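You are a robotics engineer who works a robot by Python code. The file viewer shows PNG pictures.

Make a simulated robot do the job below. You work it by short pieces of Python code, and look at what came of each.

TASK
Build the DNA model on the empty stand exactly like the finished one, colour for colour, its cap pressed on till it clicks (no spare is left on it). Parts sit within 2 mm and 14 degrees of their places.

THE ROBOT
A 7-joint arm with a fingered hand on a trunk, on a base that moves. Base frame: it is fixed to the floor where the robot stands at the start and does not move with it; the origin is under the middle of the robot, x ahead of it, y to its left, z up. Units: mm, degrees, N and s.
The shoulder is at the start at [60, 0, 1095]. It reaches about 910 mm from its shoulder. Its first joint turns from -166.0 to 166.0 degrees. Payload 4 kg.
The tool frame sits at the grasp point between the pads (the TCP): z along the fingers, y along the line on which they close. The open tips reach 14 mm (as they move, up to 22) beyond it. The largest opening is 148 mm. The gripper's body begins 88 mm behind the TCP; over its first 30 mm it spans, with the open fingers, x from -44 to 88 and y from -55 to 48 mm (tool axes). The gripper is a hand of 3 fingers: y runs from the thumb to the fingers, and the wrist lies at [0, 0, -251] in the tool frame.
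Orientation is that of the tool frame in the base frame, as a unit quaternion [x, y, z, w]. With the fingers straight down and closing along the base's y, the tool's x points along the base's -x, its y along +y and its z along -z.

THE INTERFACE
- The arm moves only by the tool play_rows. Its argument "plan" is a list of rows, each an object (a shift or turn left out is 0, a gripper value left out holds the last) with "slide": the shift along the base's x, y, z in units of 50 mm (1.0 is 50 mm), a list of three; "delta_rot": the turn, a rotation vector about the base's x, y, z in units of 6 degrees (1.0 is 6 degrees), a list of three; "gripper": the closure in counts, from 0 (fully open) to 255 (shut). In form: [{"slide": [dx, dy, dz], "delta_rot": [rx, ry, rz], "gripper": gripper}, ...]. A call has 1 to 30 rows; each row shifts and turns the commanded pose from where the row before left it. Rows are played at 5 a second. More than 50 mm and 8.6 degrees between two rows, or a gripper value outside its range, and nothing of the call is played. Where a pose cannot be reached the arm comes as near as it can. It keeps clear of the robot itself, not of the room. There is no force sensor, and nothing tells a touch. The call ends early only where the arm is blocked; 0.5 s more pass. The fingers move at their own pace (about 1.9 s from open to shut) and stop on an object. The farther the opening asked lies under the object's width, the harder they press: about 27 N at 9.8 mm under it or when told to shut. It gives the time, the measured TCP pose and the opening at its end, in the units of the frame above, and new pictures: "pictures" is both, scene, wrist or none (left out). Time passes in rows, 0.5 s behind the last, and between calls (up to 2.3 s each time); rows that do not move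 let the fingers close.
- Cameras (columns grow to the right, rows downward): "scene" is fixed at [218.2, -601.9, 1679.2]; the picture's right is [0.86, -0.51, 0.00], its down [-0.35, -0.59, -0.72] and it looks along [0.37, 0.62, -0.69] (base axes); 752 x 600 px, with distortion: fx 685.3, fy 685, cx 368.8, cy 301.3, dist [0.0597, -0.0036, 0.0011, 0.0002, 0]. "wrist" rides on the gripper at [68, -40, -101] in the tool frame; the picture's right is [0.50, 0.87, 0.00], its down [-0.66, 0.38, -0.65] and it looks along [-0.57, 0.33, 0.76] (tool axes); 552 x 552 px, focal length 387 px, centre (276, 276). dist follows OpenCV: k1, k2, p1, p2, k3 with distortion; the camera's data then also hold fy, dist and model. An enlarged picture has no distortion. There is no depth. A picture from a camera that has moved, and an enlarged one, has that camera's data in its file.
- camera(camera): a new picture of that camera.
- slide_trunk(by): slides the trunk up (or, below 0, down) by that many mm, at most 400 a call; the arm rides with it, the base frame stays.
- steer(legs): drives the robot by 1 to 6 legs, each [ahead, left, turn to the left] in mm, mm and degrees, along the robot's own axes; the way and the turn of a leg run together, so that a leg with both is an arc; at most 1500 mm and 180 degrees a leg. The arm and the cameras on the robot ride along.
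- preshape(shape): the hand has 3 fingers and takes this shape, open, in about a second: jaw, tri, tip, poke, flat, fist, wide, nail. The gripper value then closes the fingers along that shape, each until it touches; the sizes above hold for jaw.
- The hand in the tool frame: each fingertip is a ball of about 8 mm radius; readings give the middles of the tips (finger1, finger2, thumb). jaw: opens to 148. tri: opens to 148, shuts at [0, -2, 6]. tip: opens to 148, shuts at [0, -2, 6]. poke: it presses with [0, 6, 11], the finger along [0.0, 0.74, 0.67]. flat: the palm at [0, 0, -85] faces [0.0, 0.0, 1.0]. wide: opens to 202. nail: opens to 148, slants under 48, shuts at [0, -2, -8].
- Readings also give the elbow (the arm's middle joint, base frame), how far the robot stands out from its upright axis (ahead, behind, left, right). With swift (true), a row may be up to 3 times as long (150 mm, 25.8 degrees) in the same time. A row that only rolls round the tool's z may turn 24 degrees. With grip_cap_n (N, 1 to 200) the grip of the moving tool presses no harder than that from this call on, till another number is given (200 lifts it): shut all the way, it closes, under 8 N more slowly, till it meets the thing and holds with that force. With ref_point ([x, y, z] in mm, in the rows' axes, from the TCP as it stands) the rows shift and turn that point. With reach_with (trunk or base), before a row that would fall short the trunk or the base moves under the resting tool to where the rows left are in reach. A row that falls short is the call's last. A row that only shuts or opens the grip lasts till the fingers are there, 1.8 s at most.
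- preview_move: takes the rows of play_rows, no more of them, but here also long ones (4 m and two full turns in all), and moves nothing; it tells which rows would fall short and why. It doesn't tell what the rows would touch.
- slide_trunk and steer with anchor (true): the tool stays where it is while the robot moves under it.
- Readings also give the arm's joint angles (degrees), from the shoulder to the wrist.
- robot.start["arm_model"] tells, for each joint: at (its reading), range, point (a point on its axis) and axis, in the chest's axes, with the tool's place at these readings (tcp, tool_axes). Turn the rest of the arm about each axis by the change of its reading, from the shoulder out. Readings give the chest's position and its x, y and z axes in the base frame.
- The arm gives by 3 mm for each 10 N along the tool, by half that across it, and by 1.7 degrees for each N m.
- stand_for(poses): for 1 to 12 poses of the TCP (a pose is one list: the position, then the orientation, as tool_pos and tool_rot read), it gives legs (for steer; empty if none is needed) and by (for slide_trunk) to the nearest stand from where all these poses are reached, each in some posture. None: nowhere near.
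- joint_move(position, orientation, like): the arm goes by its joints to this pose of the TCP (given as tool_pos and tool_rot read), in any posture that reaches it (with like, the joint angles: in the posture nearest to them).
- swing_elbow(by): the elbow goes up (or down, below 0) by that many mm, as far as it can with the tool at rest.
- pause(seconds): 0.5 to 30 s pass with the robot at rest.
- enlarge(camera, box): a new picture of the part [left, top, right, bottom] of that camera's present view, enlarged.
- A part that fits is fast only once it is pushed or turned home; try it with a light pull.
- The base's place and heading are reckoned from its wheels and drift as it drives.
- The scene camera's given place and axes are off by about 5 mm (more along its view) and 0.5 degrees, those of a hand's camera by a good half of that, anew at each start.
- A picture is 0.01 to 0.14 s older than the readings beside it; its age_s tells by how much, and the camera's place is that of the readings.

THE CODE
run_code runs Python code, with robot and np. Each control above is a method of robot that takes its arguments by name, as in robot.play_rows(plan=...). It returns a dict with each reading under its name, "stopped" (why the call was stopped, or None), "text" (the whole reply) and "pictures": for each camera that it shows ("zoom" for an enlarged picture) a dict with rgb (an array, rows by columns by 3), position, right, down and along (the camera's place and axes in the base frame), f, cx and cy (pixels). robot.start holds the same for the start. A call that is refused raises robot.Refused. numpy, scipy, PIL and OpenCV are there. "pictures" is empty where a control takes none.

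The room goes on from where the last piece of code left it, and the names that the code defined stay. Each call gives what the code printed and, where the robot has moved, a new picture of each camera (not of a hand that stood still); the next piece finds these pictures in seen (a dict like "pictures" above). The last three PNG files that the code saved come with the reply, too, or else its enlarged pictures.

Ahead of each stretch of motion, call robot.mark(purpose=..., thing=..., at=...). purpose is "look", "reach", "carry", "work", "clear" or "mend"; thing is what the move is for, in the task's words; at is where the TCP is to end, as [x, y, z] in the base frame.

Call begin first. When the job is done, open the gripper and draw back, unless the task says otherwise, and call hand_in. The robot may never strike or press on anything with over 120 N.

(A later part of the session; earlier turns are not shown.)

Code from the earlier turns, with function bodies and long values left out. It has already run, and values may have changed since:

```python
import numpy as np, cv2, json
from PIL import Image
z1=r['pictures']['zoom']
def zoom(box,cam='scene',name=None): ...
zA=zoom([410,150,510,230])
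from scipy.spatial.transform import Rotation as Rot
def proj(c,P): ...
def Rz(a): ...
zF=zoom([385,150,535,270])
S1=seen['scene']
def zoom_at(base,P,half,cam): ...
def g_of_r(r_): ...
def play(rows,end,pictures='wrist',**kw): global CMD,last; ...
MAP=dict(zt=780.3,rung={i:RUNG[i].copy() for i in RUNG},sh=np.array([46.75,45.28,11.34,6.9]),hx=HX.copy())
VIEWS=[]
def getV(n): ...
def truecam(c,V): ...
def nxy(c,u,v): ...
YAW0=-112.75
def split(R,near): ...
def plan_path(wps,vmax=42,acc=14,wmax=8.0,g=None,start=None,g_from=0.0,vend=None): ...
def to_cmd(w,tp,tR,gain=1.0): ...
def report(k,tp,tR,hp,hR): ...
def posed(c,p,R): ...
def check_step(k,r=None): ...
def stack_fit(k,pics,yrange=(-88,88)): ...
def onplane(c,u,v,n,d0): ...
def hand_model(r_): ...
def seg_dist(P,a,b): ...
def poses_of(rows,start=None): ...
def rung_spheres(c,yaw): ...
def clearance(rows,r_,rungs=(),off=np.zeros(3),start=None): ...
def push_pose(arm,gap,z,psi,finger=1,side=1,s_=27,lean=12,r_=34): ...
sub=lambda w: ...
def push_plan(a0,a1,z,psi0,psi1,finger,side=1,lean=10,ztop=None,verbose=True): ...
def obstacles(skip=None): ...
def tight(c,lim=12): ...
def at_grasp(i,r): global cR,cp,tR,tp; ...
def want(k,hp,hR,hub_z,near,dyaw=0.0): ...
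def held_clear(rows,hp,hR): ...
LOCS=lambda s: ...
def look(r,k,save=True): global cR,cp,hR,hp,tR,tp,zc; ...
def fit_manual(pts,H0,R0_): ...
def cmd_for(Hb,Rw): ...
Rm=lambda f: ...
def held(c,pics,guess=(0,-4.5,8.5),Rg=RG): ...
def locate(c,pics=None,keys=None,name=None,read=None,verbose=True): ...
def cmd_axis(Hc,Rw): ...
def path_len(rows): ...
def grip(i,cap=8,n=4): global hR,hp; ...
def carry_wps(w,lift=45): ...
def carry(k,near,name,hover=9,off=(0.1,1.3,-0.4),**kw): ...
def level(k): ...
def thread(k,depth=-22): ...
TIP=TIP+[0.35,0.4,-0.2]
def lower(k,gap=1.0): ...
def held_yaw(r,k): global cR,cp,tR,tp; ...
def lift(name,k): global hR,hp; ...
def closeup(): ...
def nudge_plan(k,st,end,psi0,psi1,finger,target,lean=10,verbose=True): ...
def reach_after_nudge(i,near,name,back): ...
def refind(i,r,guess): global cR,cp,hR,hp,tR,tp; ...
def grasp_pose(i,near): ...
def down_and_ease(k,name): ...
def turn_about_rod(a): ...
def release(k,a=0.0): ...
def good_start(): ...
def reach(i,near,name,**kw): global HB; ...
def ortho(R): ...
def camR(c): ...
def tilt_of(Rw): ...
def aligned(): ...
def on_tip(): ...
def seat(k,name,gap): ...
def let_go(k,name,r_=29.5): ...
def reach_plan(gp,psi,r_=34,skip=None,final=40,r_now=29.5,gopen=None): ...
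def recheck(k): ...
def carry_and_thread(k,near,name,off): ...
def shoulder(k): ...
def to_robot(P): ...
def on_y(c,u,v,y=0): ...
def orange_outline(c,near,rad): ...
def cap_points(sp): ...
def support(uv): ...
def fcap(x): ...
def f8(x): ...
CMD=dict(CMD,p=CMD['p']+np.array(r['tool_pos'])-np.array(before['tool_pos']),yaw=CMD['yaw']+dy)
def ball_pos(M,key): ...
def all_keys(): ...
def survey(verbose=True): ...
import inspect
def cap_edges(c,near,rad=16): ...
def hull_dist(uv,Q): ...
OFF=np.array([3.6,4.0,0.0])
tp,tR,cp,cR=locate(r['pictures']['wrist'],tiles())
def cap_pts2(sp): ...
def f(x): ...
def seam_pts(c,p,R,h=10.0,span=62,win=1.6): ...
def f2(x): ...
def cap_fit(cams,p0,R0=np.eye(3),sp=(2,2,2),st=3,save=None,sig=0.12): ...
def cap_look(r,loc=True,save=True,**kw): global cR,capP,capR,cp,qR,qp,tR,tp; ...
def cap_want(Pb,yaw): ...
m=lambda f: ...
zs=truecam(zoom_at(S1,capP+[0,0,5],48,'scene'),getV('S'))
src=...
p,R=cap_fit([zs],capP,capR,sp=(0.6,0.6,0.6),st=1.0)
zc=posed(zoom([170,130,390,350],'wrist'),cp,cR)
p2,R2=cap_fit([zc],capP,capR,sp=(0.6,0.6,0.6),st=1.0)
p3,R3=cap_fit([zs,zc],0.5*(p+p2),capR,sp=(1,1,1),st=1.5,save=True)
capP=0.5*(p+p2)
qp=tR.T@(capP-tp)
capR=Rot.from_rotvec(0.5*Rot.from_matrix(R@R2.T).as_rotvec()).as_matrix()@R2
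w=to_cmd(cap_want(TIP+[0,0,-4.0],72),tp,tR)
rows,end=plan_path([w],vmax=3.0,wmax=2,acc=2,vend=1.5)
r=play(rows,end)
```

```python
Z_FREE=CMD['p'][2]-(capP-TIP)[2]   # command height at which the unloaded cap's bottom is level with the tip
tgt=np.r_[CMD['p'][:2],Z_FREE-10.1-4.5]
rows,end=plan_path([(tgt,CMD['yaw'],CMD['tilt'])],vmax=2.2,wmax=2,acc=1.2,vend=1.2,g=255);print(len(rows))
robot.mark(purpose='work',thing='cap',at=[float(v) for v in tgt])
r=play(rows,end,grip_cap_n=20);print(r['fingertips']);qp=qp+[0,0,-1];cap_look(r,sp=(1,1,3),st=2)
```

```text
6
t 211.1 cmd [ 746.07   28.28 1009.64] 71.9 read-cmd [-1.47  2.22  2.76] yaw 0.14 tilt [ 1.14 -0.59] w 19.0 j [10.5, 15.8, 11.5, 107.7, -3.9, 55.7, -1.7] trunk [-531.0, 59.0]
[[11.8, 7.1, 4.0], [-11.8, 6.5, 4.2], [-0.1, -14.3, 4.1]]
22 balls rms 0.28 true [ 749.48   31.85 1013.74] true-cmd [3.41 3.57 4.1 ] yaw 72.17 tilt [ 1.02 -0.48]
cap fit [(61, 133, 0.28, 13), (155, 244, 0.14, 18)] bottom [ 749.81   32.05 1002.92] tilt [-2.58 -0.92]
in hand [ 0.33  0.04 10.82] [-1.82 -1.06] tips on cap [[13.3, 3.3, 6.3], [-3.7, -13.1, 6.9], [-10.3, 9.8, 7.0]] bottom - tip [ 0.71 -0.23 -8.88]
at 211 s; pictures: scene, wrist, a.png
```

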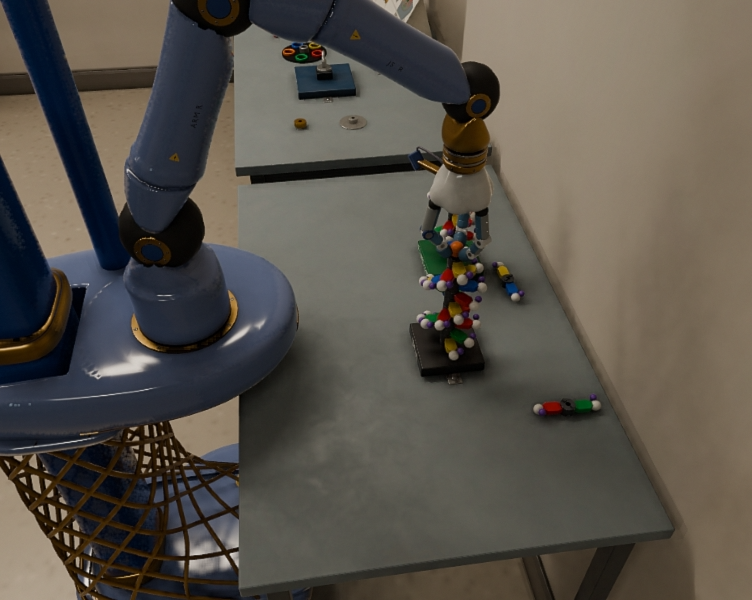

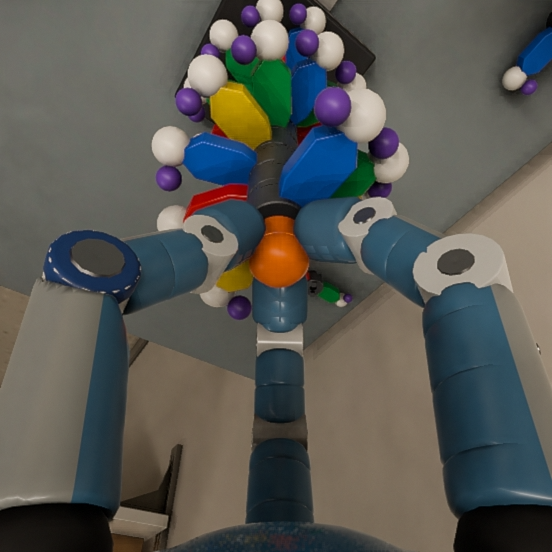

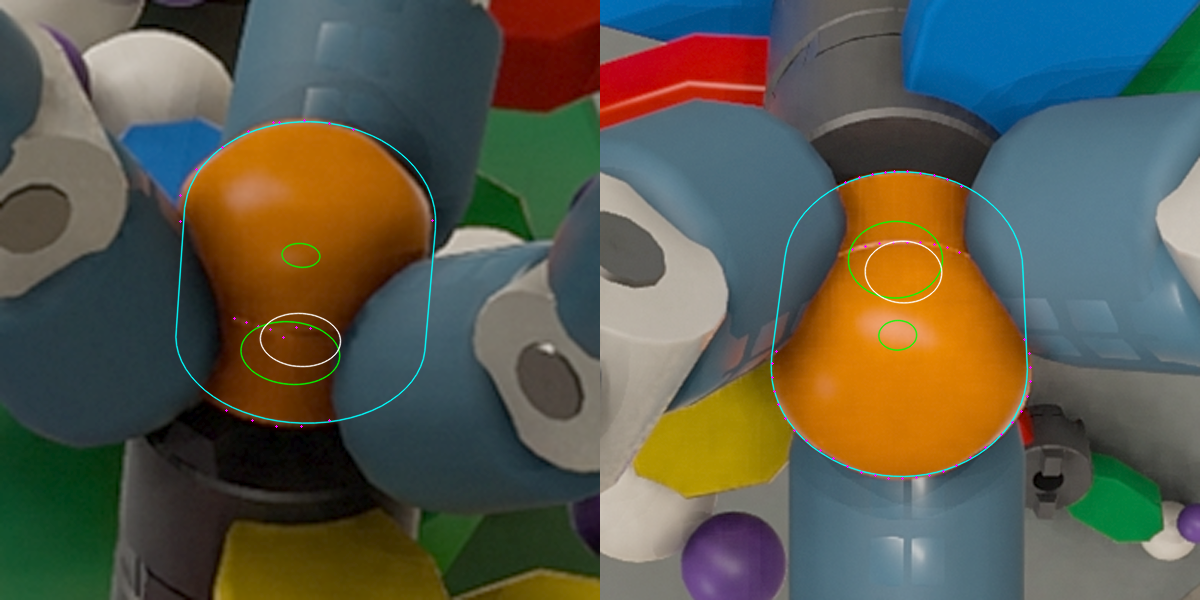

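```python
tgt=CMD['p']+[-0.3,0.1,-4.0]
rows,end=plan_path([(tgt,CMD['yaw'],CMD['tilt'])],vmax=1.5,wmax=2,acc=1.2,vend=1.2,g=255);print(len(rows))
robot.mark(purpose='work',thing='cap',at=[float(v) for v in tgt])
r=play(rows,end,grip_cap_n=27);print(r['fingertips']);qp=qp+[0,0,-0.5];cap_look(r,sp=(1,1,3),st=2)
```

```text
4
t 212.0 cmd [ 745.77   28.38 1005.64] 71.9 read-cmd [0.73 1.22 6.86] yaw 0.2 tilt [ 1.21 -0.68] w 19.1 j [10.4, 15.9, 11.4, 107.8, -3.9, 55.4, -1.6] trunk [-531.0, 59.0]
[[11.8, 7.1, 4.0], [-10.3, 6.9, 3.9], [-0.1, -14.3, 4.1]]
19 balls rms 0.26 true [ 749.52   31.84 1013.02] true-cmd [3.75 3.47 7.38] yaw 72.16 tilt [ 1.12 -0.52]
cap fit [(54, 132, 0.28, 13), (155, 245, 0.15, 19)] bottom [ 749.92   32.   1002.92] tilt [-2.82 -0.95]
in hand [ 0.3   0.12 10.1 ] [-1.91 -1.17] tips on cap [[13.3, 3.3, 5.6], [-2.4, -12.3, 6.4], [-10.3, 9.9, 6.3]] bottom - tip [ 0.82 -0.28 -8.88]
at 212 s; pictures: scene, wrist, a.png
```

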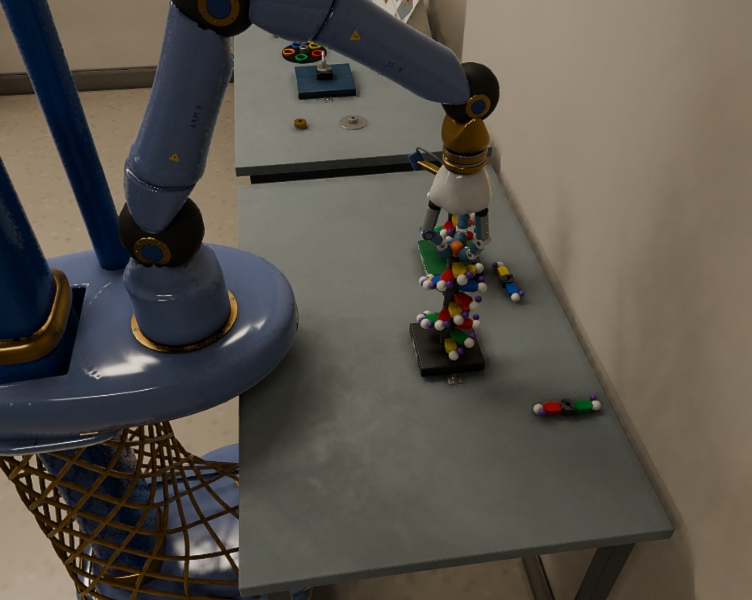

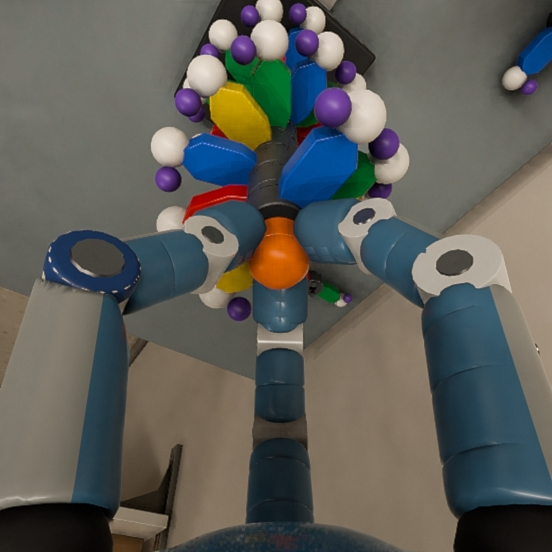

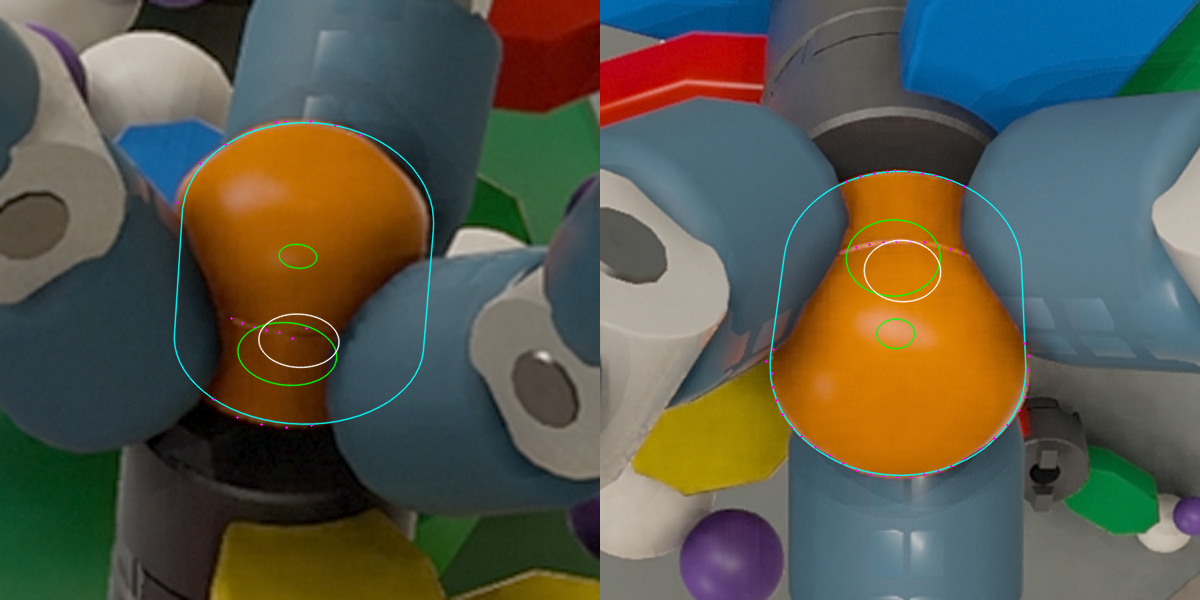

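```python
PF=np.r_[MAP['hx'][:2],1010.]
def walk(o,path,d=0):
    if isinstance(o,dict):
        if 'rgb' in o and 'position' in o: yield path,o
        elif d<3:
            for k,v in o.items(): yield from walk(v,f'{path}[{k!r}]',d+1)
    elif isinstance(o,(list,tuple)) and d<3 and len(o)<60:
        for k,v in enumerate(o): yield from walk(v,f'{path}[{k}]',d+1)
found=[];ids=set()
for n_,o in list(globals().items()):
    if n_.startswith('_'): continue
    for path,c in walk(o,n_):
        if id(c['rgb']) in ids: continue
        ids.add(id(c['rgb']))
        try:
            D=(PF-c['position'])@c['along'];uv=proj(c,PF)[0];s_=c['f']/D
            if D>0 and 0<uv[0]<c['rgb'].shape[1] and 0<uv[1]<c['rgb'].shape[0]:
                h=int(30*s_);pt=c['rgb'][max(int(uv[1])-h,0):int(uv[1])+h,max(int(uv[0])-h,0):int(uv[0])+h];hs=cv2.cvtColor(pt,cv2.COLOR_RGB2HSV)
                a=((hs[...,0]>=6)&(hs[...,0]<=16)&(hs[...,1]>200)&(hs[...,2]>100)).sum()/s_**2
                if s_>1.2: print(path,np.round(c['position']),round(s_,2),round(a))
        except Exception as e: pass
print(MAP['hx'],[v['name'] for v in VIEWS])
```

```text
z1 [ 218. -602. 1679.] 2.24 350
zA [ 218. -602. 1679.] 4.2 385
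wA [ 172. -273. 1319.] 1.9 292
z [ 218. -602. 1679.] 7.66 41
zF [ 218. -602. 1679.] 2.8 369
zf1 [ 194. -114. 1318.] 2.13 408
b_ [ 219. -596. 1675.] 15.32 0
zcf [ 219. -596. 1675.] 3.83 0
[ 893.56  220.79  819.03   17.   -112.7    35.98] ['S', 'W0', 'W1', 'W2', 'W3', 'W8']
at 212 s; pictures: none, as the robot has not moved
```

```python
for nm,c in (('zA',zA),('zF',zF),('z1',z1)):
    c=truecam(c,getV('S'))
    try: p,R=cap_fit([c],np.r_[MAP['hx'][:2],1002.0],sp=(0.1,0.1,3),st=0.05,save=(nm=='zA'));print(nm,p[2])
    except Exception as e: print(nm,e)
ia=np.array(Image.open('a.png'))
zs=truecam(zoom_at(S1,capP+[0,0,5],48,'scene'),getV('S'))
p,R=cap_fit([zs],np.r_[TIP[:2],1002.5],sp=(0.1,0.1,3),st=0.05,save=True);print('mine',p[2])
Image.fromarray(np.hstack([ia,np.array(Image.open('a.png'))])).save('a.png')
z=zoom_at(S1,np.r_[MAP['hx'][:2],1000],48,'scene');Image.fromarray(z['rgb']).save('b.png')
```

```text
cap fit [(128, 149, 0.15, 38)] bottom [ 893.58  220.76 1002.48] tilt [ 0.01 -0.01]
zA 1002.479831719289
cap fit [(85, 100, 0.18, 39)] bottom [ 893.5   220.83 1002.5 ] tilt [ 0. -0.]
zF 1002.4964935835707
cap fit [(66, 81, 0.2, 34)] bottom [ 893.46  220.86 1002.54] tilt [ 0. -0.]
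z1 1002.5421729740335
cap fit [(75, 131, 0.23, 12)] bottom [ 749.09   32.28 1002.44] tilt [-0. -0.]
mine 1002.4384978689243
at 212 s; pictures: a.png, b.png
```

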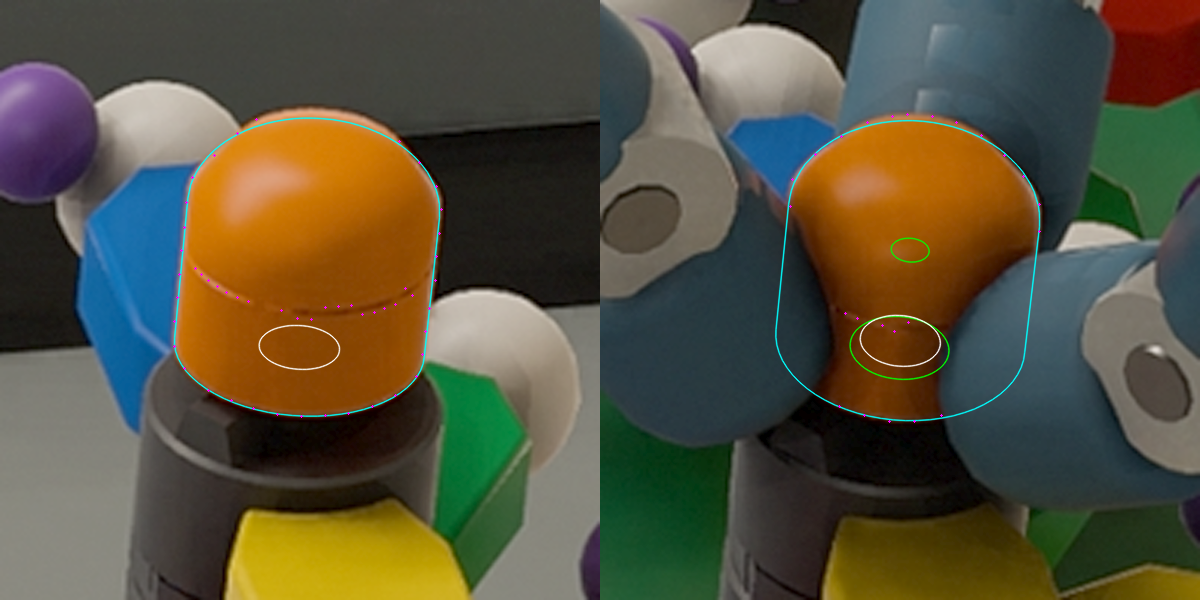

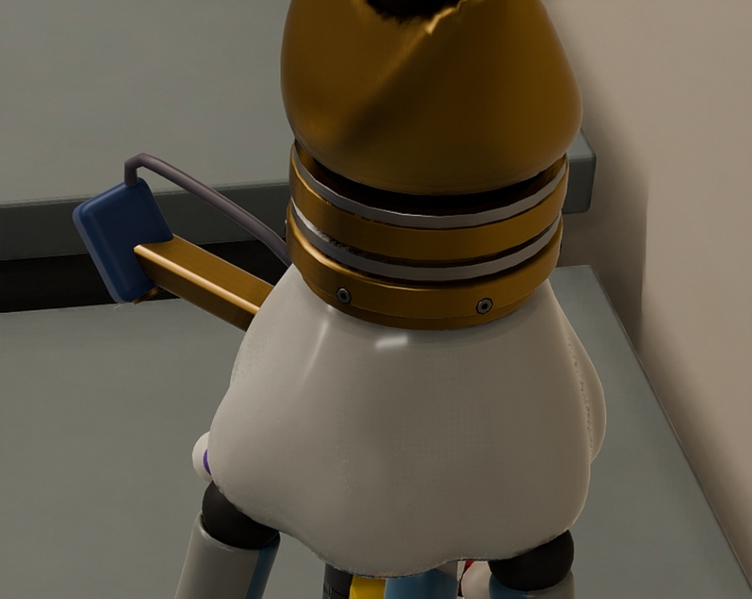

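```python
tgt=np.r_[CMD['p'][:2]+[0.2,-0.1],1015.2]
rows,end=plan_path([(tgt,CMD['yaw'],CMD['tilt'])],vmax=3,wmax=2,acc=2.5,vend=1.0,g=255);print(len(rows))
robot.mark(purpose='work',thing='cap',at=[float(v) for v in tgt])
r=play(rows,end,grip_cap_n=15);print(r['fingertips']);qp=qp+[0,0,1.5];cap_look(r,sp=(1,1,3),st=2)
zs=truecam(zoom_at(S1,capP+[0,0,5],48,'scene'),getV('S'))
p,R=cap_fit([zs],np.r_[TIP[:2],capP[2]-0.4],sp=(0.1,0.1,3),st=0.05);print('mine',p[2])
```

```text
5
t 213.4 cmd [ 745.97   28.28 1015.2 ] 71.9 read-cmd [-0.07  0.52 -2.7 ] yaw 0.14 tilt [ 0.98 -0.56] w 18.2 j [10.5, 15.6, 11.4, 107.7, -3.8, 55.9, -1.7] trunk [-531.0, 59.0]
[[11.3, 7.4, 5.2], [-12.4, 7.0, 5.1], [0.8, -14.6, 4.8]]
16 balls rms 0.25 true [ 749.7    32.01 1014.73] true-cmd [ 3.74  3.74 -0.47] yaw 72.17 tilt [ 0.93 -0.45]
cap fit [(62, 135, 0.27, 12), (156, 244, 0.15, 19)] bottom [ 749.9    32.05 1002.92] tilt [-2.99 -0.72]
in hand [ 0.13 -0.03 11.81] [-1.75 -1.61] tips on cap [[13.4, 2.8, 6.1], [-3.5, -13.8, 6.9], [-9.6, 10.7, 7.4]] bottom - tip [ 0.8  -0.23 -8.89]
cap fit [(75, 134, 0.23, 14)] bottom [ 749.07   32.3  1002.48] tilt [-0.01 -0.  ]
mine 1002.4840821396167
at 213 s; pictures: scene, wrist, a.png
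```

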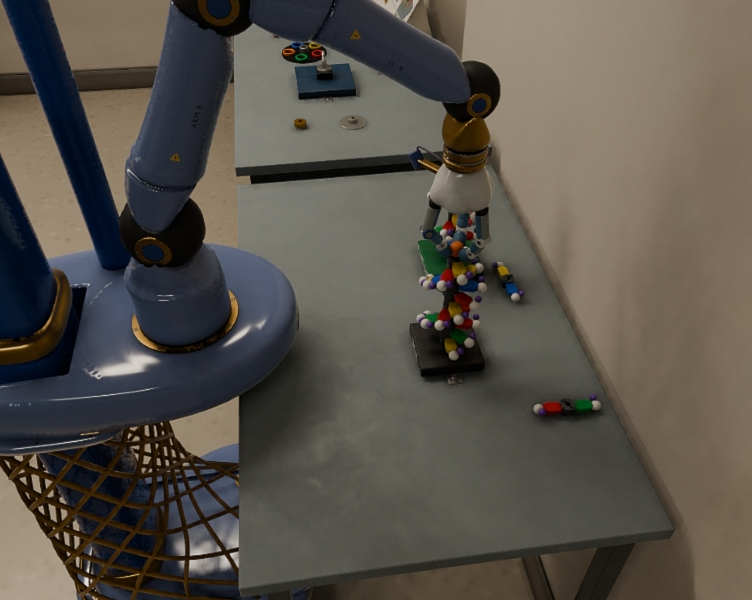

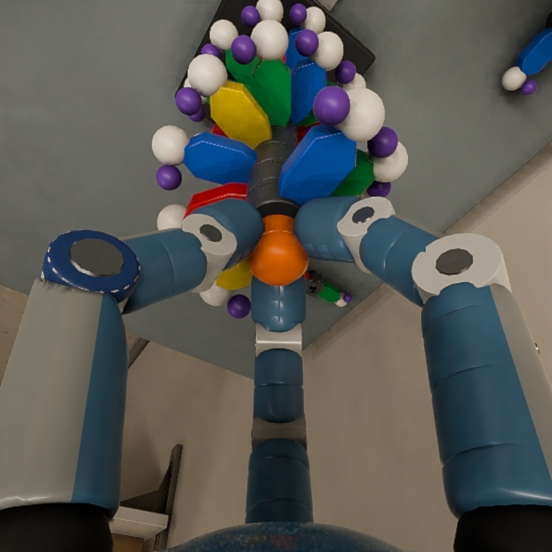

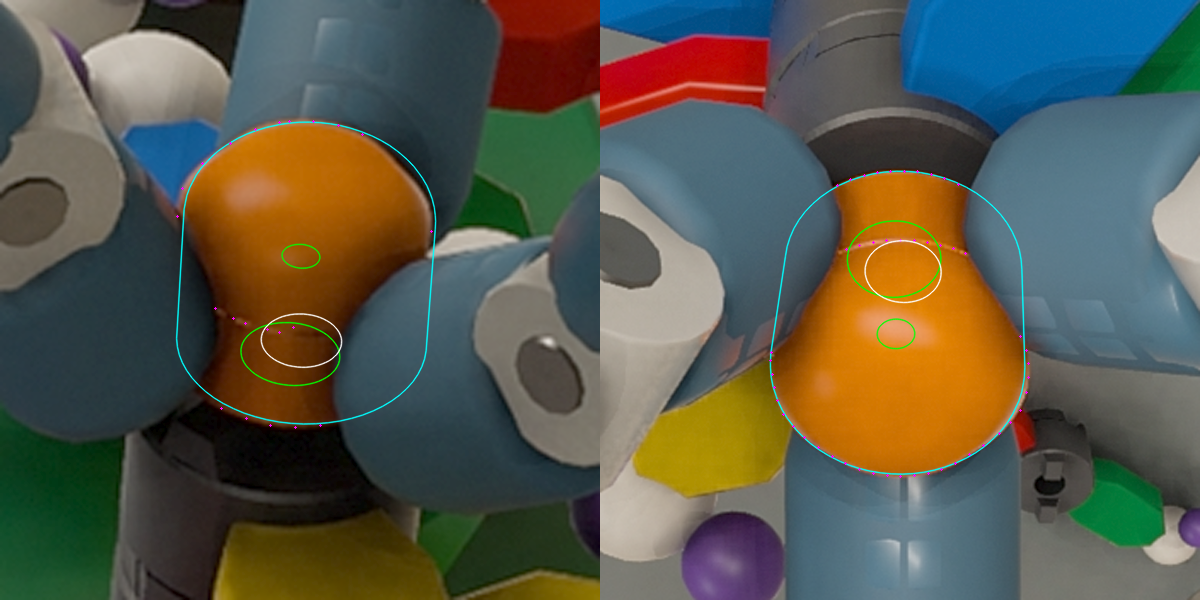

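```python
tgt=CMD['p']+[0,0,1.1]
rows,end=plan_path([(tgt,CMD['yaw'],CMD['tilt'])],vmax=1.2,wmax=2,acc=1.2,vend=1.2,g=255);print(len(rows))
robot.mark(purpose='work',thing='cap',at=[float(v) for v in tgt])
r=play(rows,end);print(r['fingertips']);cap_look(r,sp=(1,1,3),st=2)
zs=truecam(zoom_at(S1,capP+[0,0,5],48,'scene'),getV('S'))
p,R=cap_fit([zs],np.r_[TIP[:2],capP[2]-0.4],sp=(0.1,0.1,3),st=0.05);print('mine',p[2])
```

```text
1
t 213.7 cmd [ 745.97   28.28 1016.3 ] 71.9 read-cmd [ 0.03  0.52 -3.5 ] yaw 0.14 tilt [ 1.  -0.4] w 18.2 j [10.5, 15.7, 11.4, 107.6, -3.8, 56.1, -1.7] trunk [-531.0, 59.0]
[[11.3, 7.4, 5.2], [-12.4, 7.0, 5.1], [0.8, -14.6, 4.8]]
19 balls rms 0.26 true [ 749.82   31.95 1014.87] true-cmd [ 3.86  3.67 -1.43] yaw 72.18 tilt [ 0.92 -0.44]
cap fit [(59, 134, 0.29, 14), (154, 244, 0.13, 19)] bottom [ 749.93   32.07 1002.9 ] tilt [-2.64 -0.98]
in hand [ 0.18 -0.14 11.97] [-1.88 -1.21] tips on cap [[13.4, 2.7, 6.2], [-3.5, -13.9, 7.1], [-9.6, 10.7, 7.5]] bottom - tip [ 0.83 -0.22 -8.91]
cap fit [(75, 135, 0.23, 14)] bottom [ 749.09   32.28 1002.5 ] tilt [-0. -0.]
mine 1002.4969458704417
at 214 s; pictures: scene, wrist, a.png
```

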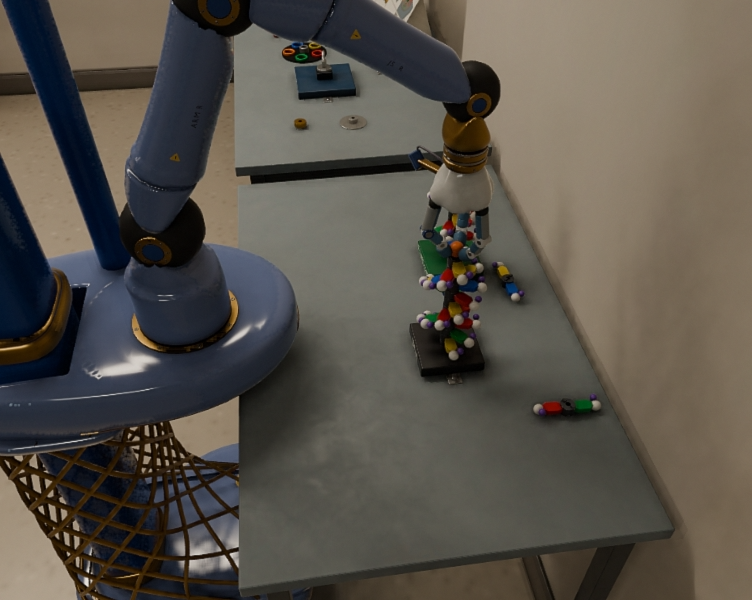

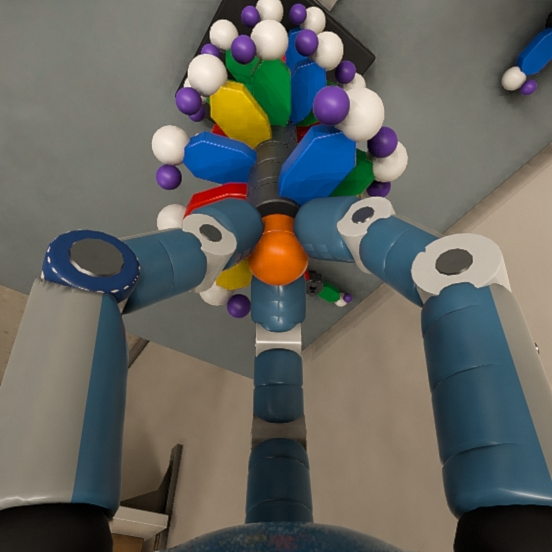

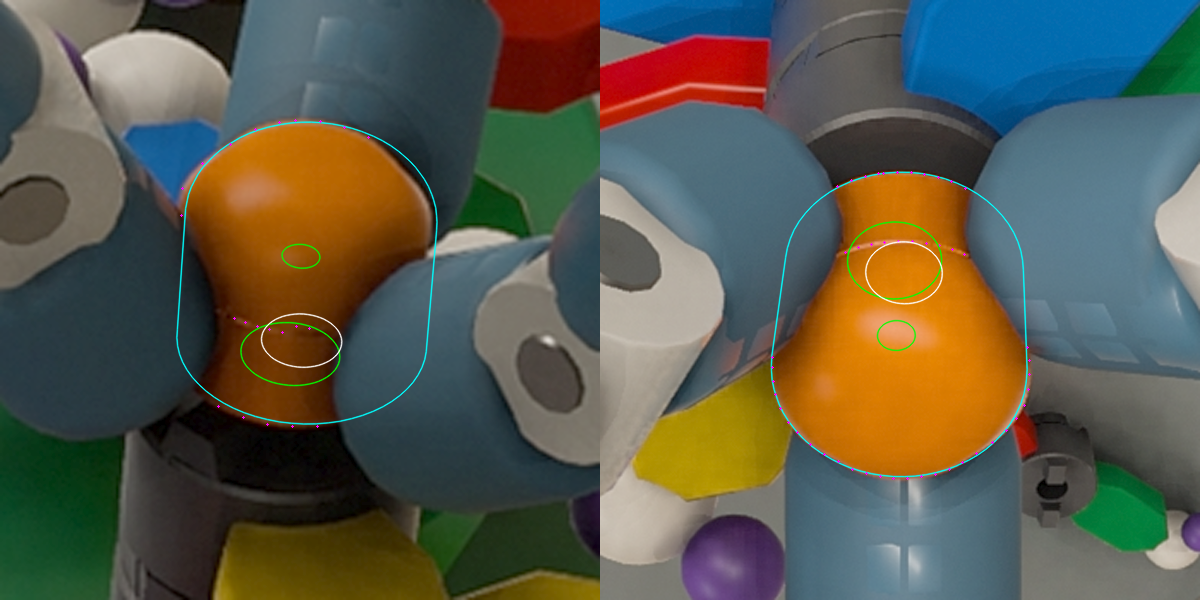

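```python
p0=CMD['p'].copy();y0=CMD['yaw'];u=np.array([-0.923,0.384])
pe=np.r_[p0[:2]+u*135,1105.]
robot.mark(purpose='clear',thing='cap',at=[float(v) for v in pe])
g1=int(g_of_r(29.5))
st0=dict(CMD,p=p0+[0,0,-1.5],g=g1)
first=[{'slide':[0,0,-0.03]},{'gripper':g1}]
rows,end=plan_path([(p0+[0,0,35],y0,CMD['tilt']*0.5),(np.r_[p0[:2]+u*35,1085],y0),(pe,y0)],vmax=34,acc=10,vend=8,g=0,g_from=0.25,start=st0)
print(len(rows),tight(clearance(rows[:3],29.5,obstacles(),OFF,st0),30),tight(clearance(rows,29.5,obstacles(),OFF,st0),30))
r=play(first+rows,end);print(r['fingertips'])
```

```text
9 {'rod': (17.3, 'f270', 0), 'k9': (19.9, 'f30', 0), 'k10': (9.7, 'f30', 0)} {'rod': (17.3, 'f270', 0), 'k9': (19.9, 'f30', 0), 'k10': (9.7, 'f30', 0)}
t 217.5 cmd [ 621.36   80.12 1105.  ] 71.9 read-cmd [-0.16  2.88 -1.6 ] yaw 0.14 tilt [-0.44 -0.18] w 145.6 j [11.8, -11.4, 9.8, 121.5, 1.7, 70.0, -7.2] trunk [-531.0, 59.0]
[[71.0, 40.6, 4.2], [-70.9, 41.1, 5.4], [1.0, -81.6, 4.5]]
at 218 s; pictures: scene, wrist
```

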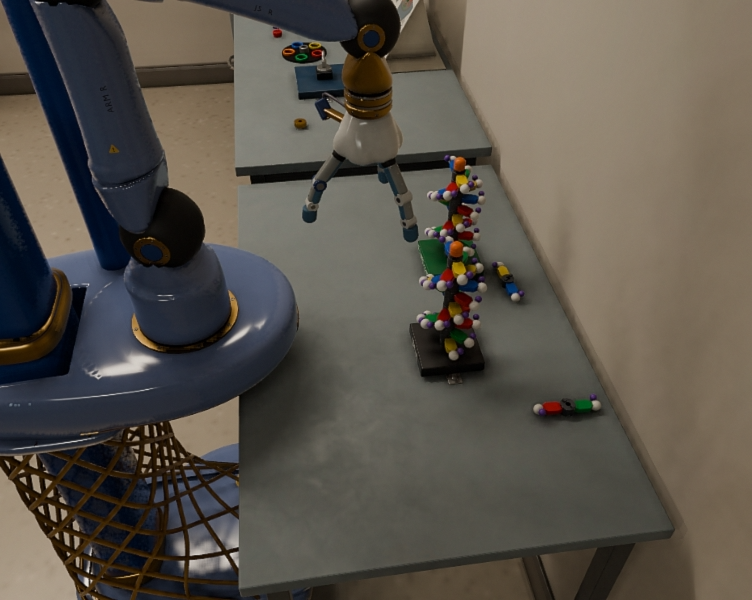

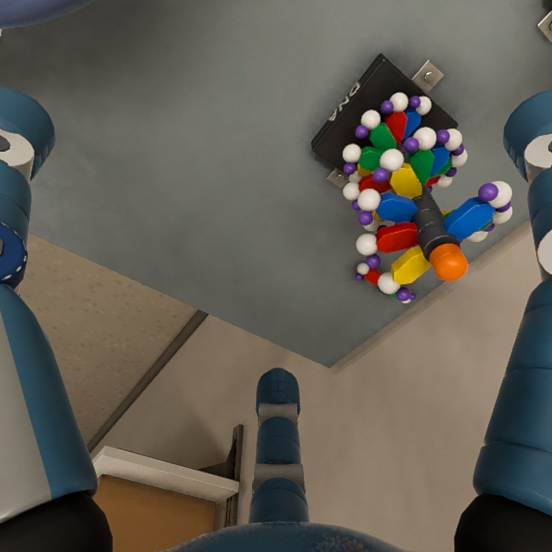

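```python
survey()
for nm,xy in (('built',TIP[:2]),('finished',MAP['hx'][:2])):
    zs=truecam(zoom_at(S1,np.r_[xy,1000],48,'scene'),getV('S'));p,R=cap_fit([zs],np.r_[xy,1002.3],sp=(0.1,0.1,3),st=0.05);print(nm,'cap bottom',round(p[2],2))
def colour_at(c,P):
    u,v=proj(c,P)[0]
    if not(3<u<c['rgb'].shape[1]-3 and 3<v<c['rgb'].shape[0]-3): return '?'
    h,s_,val=np.median(cv2.cvtColor(c['rgb'][int(v)-2:int(v)+3,int(u)-2:int(u)+3],cv2.COLOR_RGB2HSV).reshape(-1,3),0)
    return '.' if s_<150 else 'R' if h<8 or h>170 else 'Y' if h<35 else 'G' if h<90 else 'B' if h<120 else '.'
ims=[]
for nm,xy in (('built',TIP[:2]),('finished',MAP['hx'][:2])):
    zs=truecam(zoom_at(S1,np.r_[xy,905],78 if nm=='built' else 70,'scene'),getV('S'));ims.append(zs['rgb'][:,150:600])
    print(nm,[''.join(colour_at(zs,np.r_[xy,MAP['hx'][2]+17*k+2]+Rz(YAW0+36*k)@[sg*27,0,0]) for sg in (1,-1)) for k in range(11)])
Image.fromarray(np.hstack(ims+[truecam(zF,getV('S'))['rgb'][:,150:600]])).save('a.png')
zw=zoom([300,40,552,320],'wrist');Image.fromarray(zw['rgb']).save('b.png')
```

```text
step: (balls, dz, dyaw) {0: (2, -0.24, 0.7), 1: (2, -0.31, 0.8), 2: (2, -0.66, 0.9), 3: (3, -1.39, 0.5), 4: (2, -0.76, 1.5), 5: (2, -0.64, 2.0), 6: (2, -0.89, 0.8), 7: (3, -1.11, 0.7), 8: (4, -1.01, -0.4), 9: (2, -1.12, -1.4), 10: (3, -0.95, -0.5)}
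cap fit [(139, 142, 0.18, 33)] bottom [ 749.05   32.31 1002.44] tilt [-0.  0.]
built cap bottom 1002.44
cap fit [(109, 126, 0.18, 34)] bottom [ 893.55  220.79 1002.6 ] tilt [ 0. -0.]
finished cap bottom 1002.6
built ['Y.', 'GG', 'RG', 'RG', 'RR', '.Y', '.R', 'BB', 'BY', 'R.', 'YY']
finished ['Y.', 'Y.', 'RG', '..', 'RR', '.Y', '.R', '.B', '..', 'R.', 'YY']
at 218 s; pictures: a.png, b.png
```

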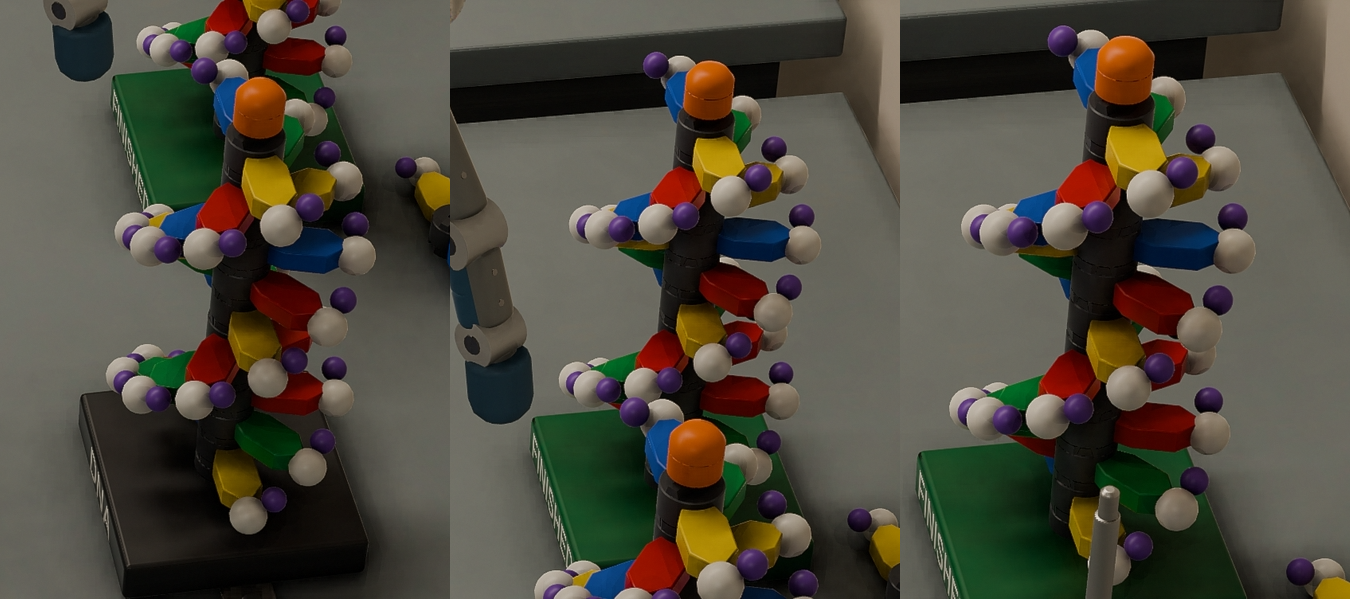

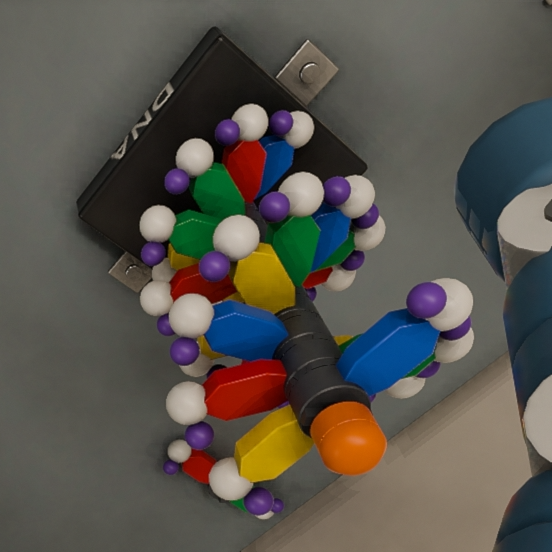

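Request:
hand_in()

```text
Handed in.
```

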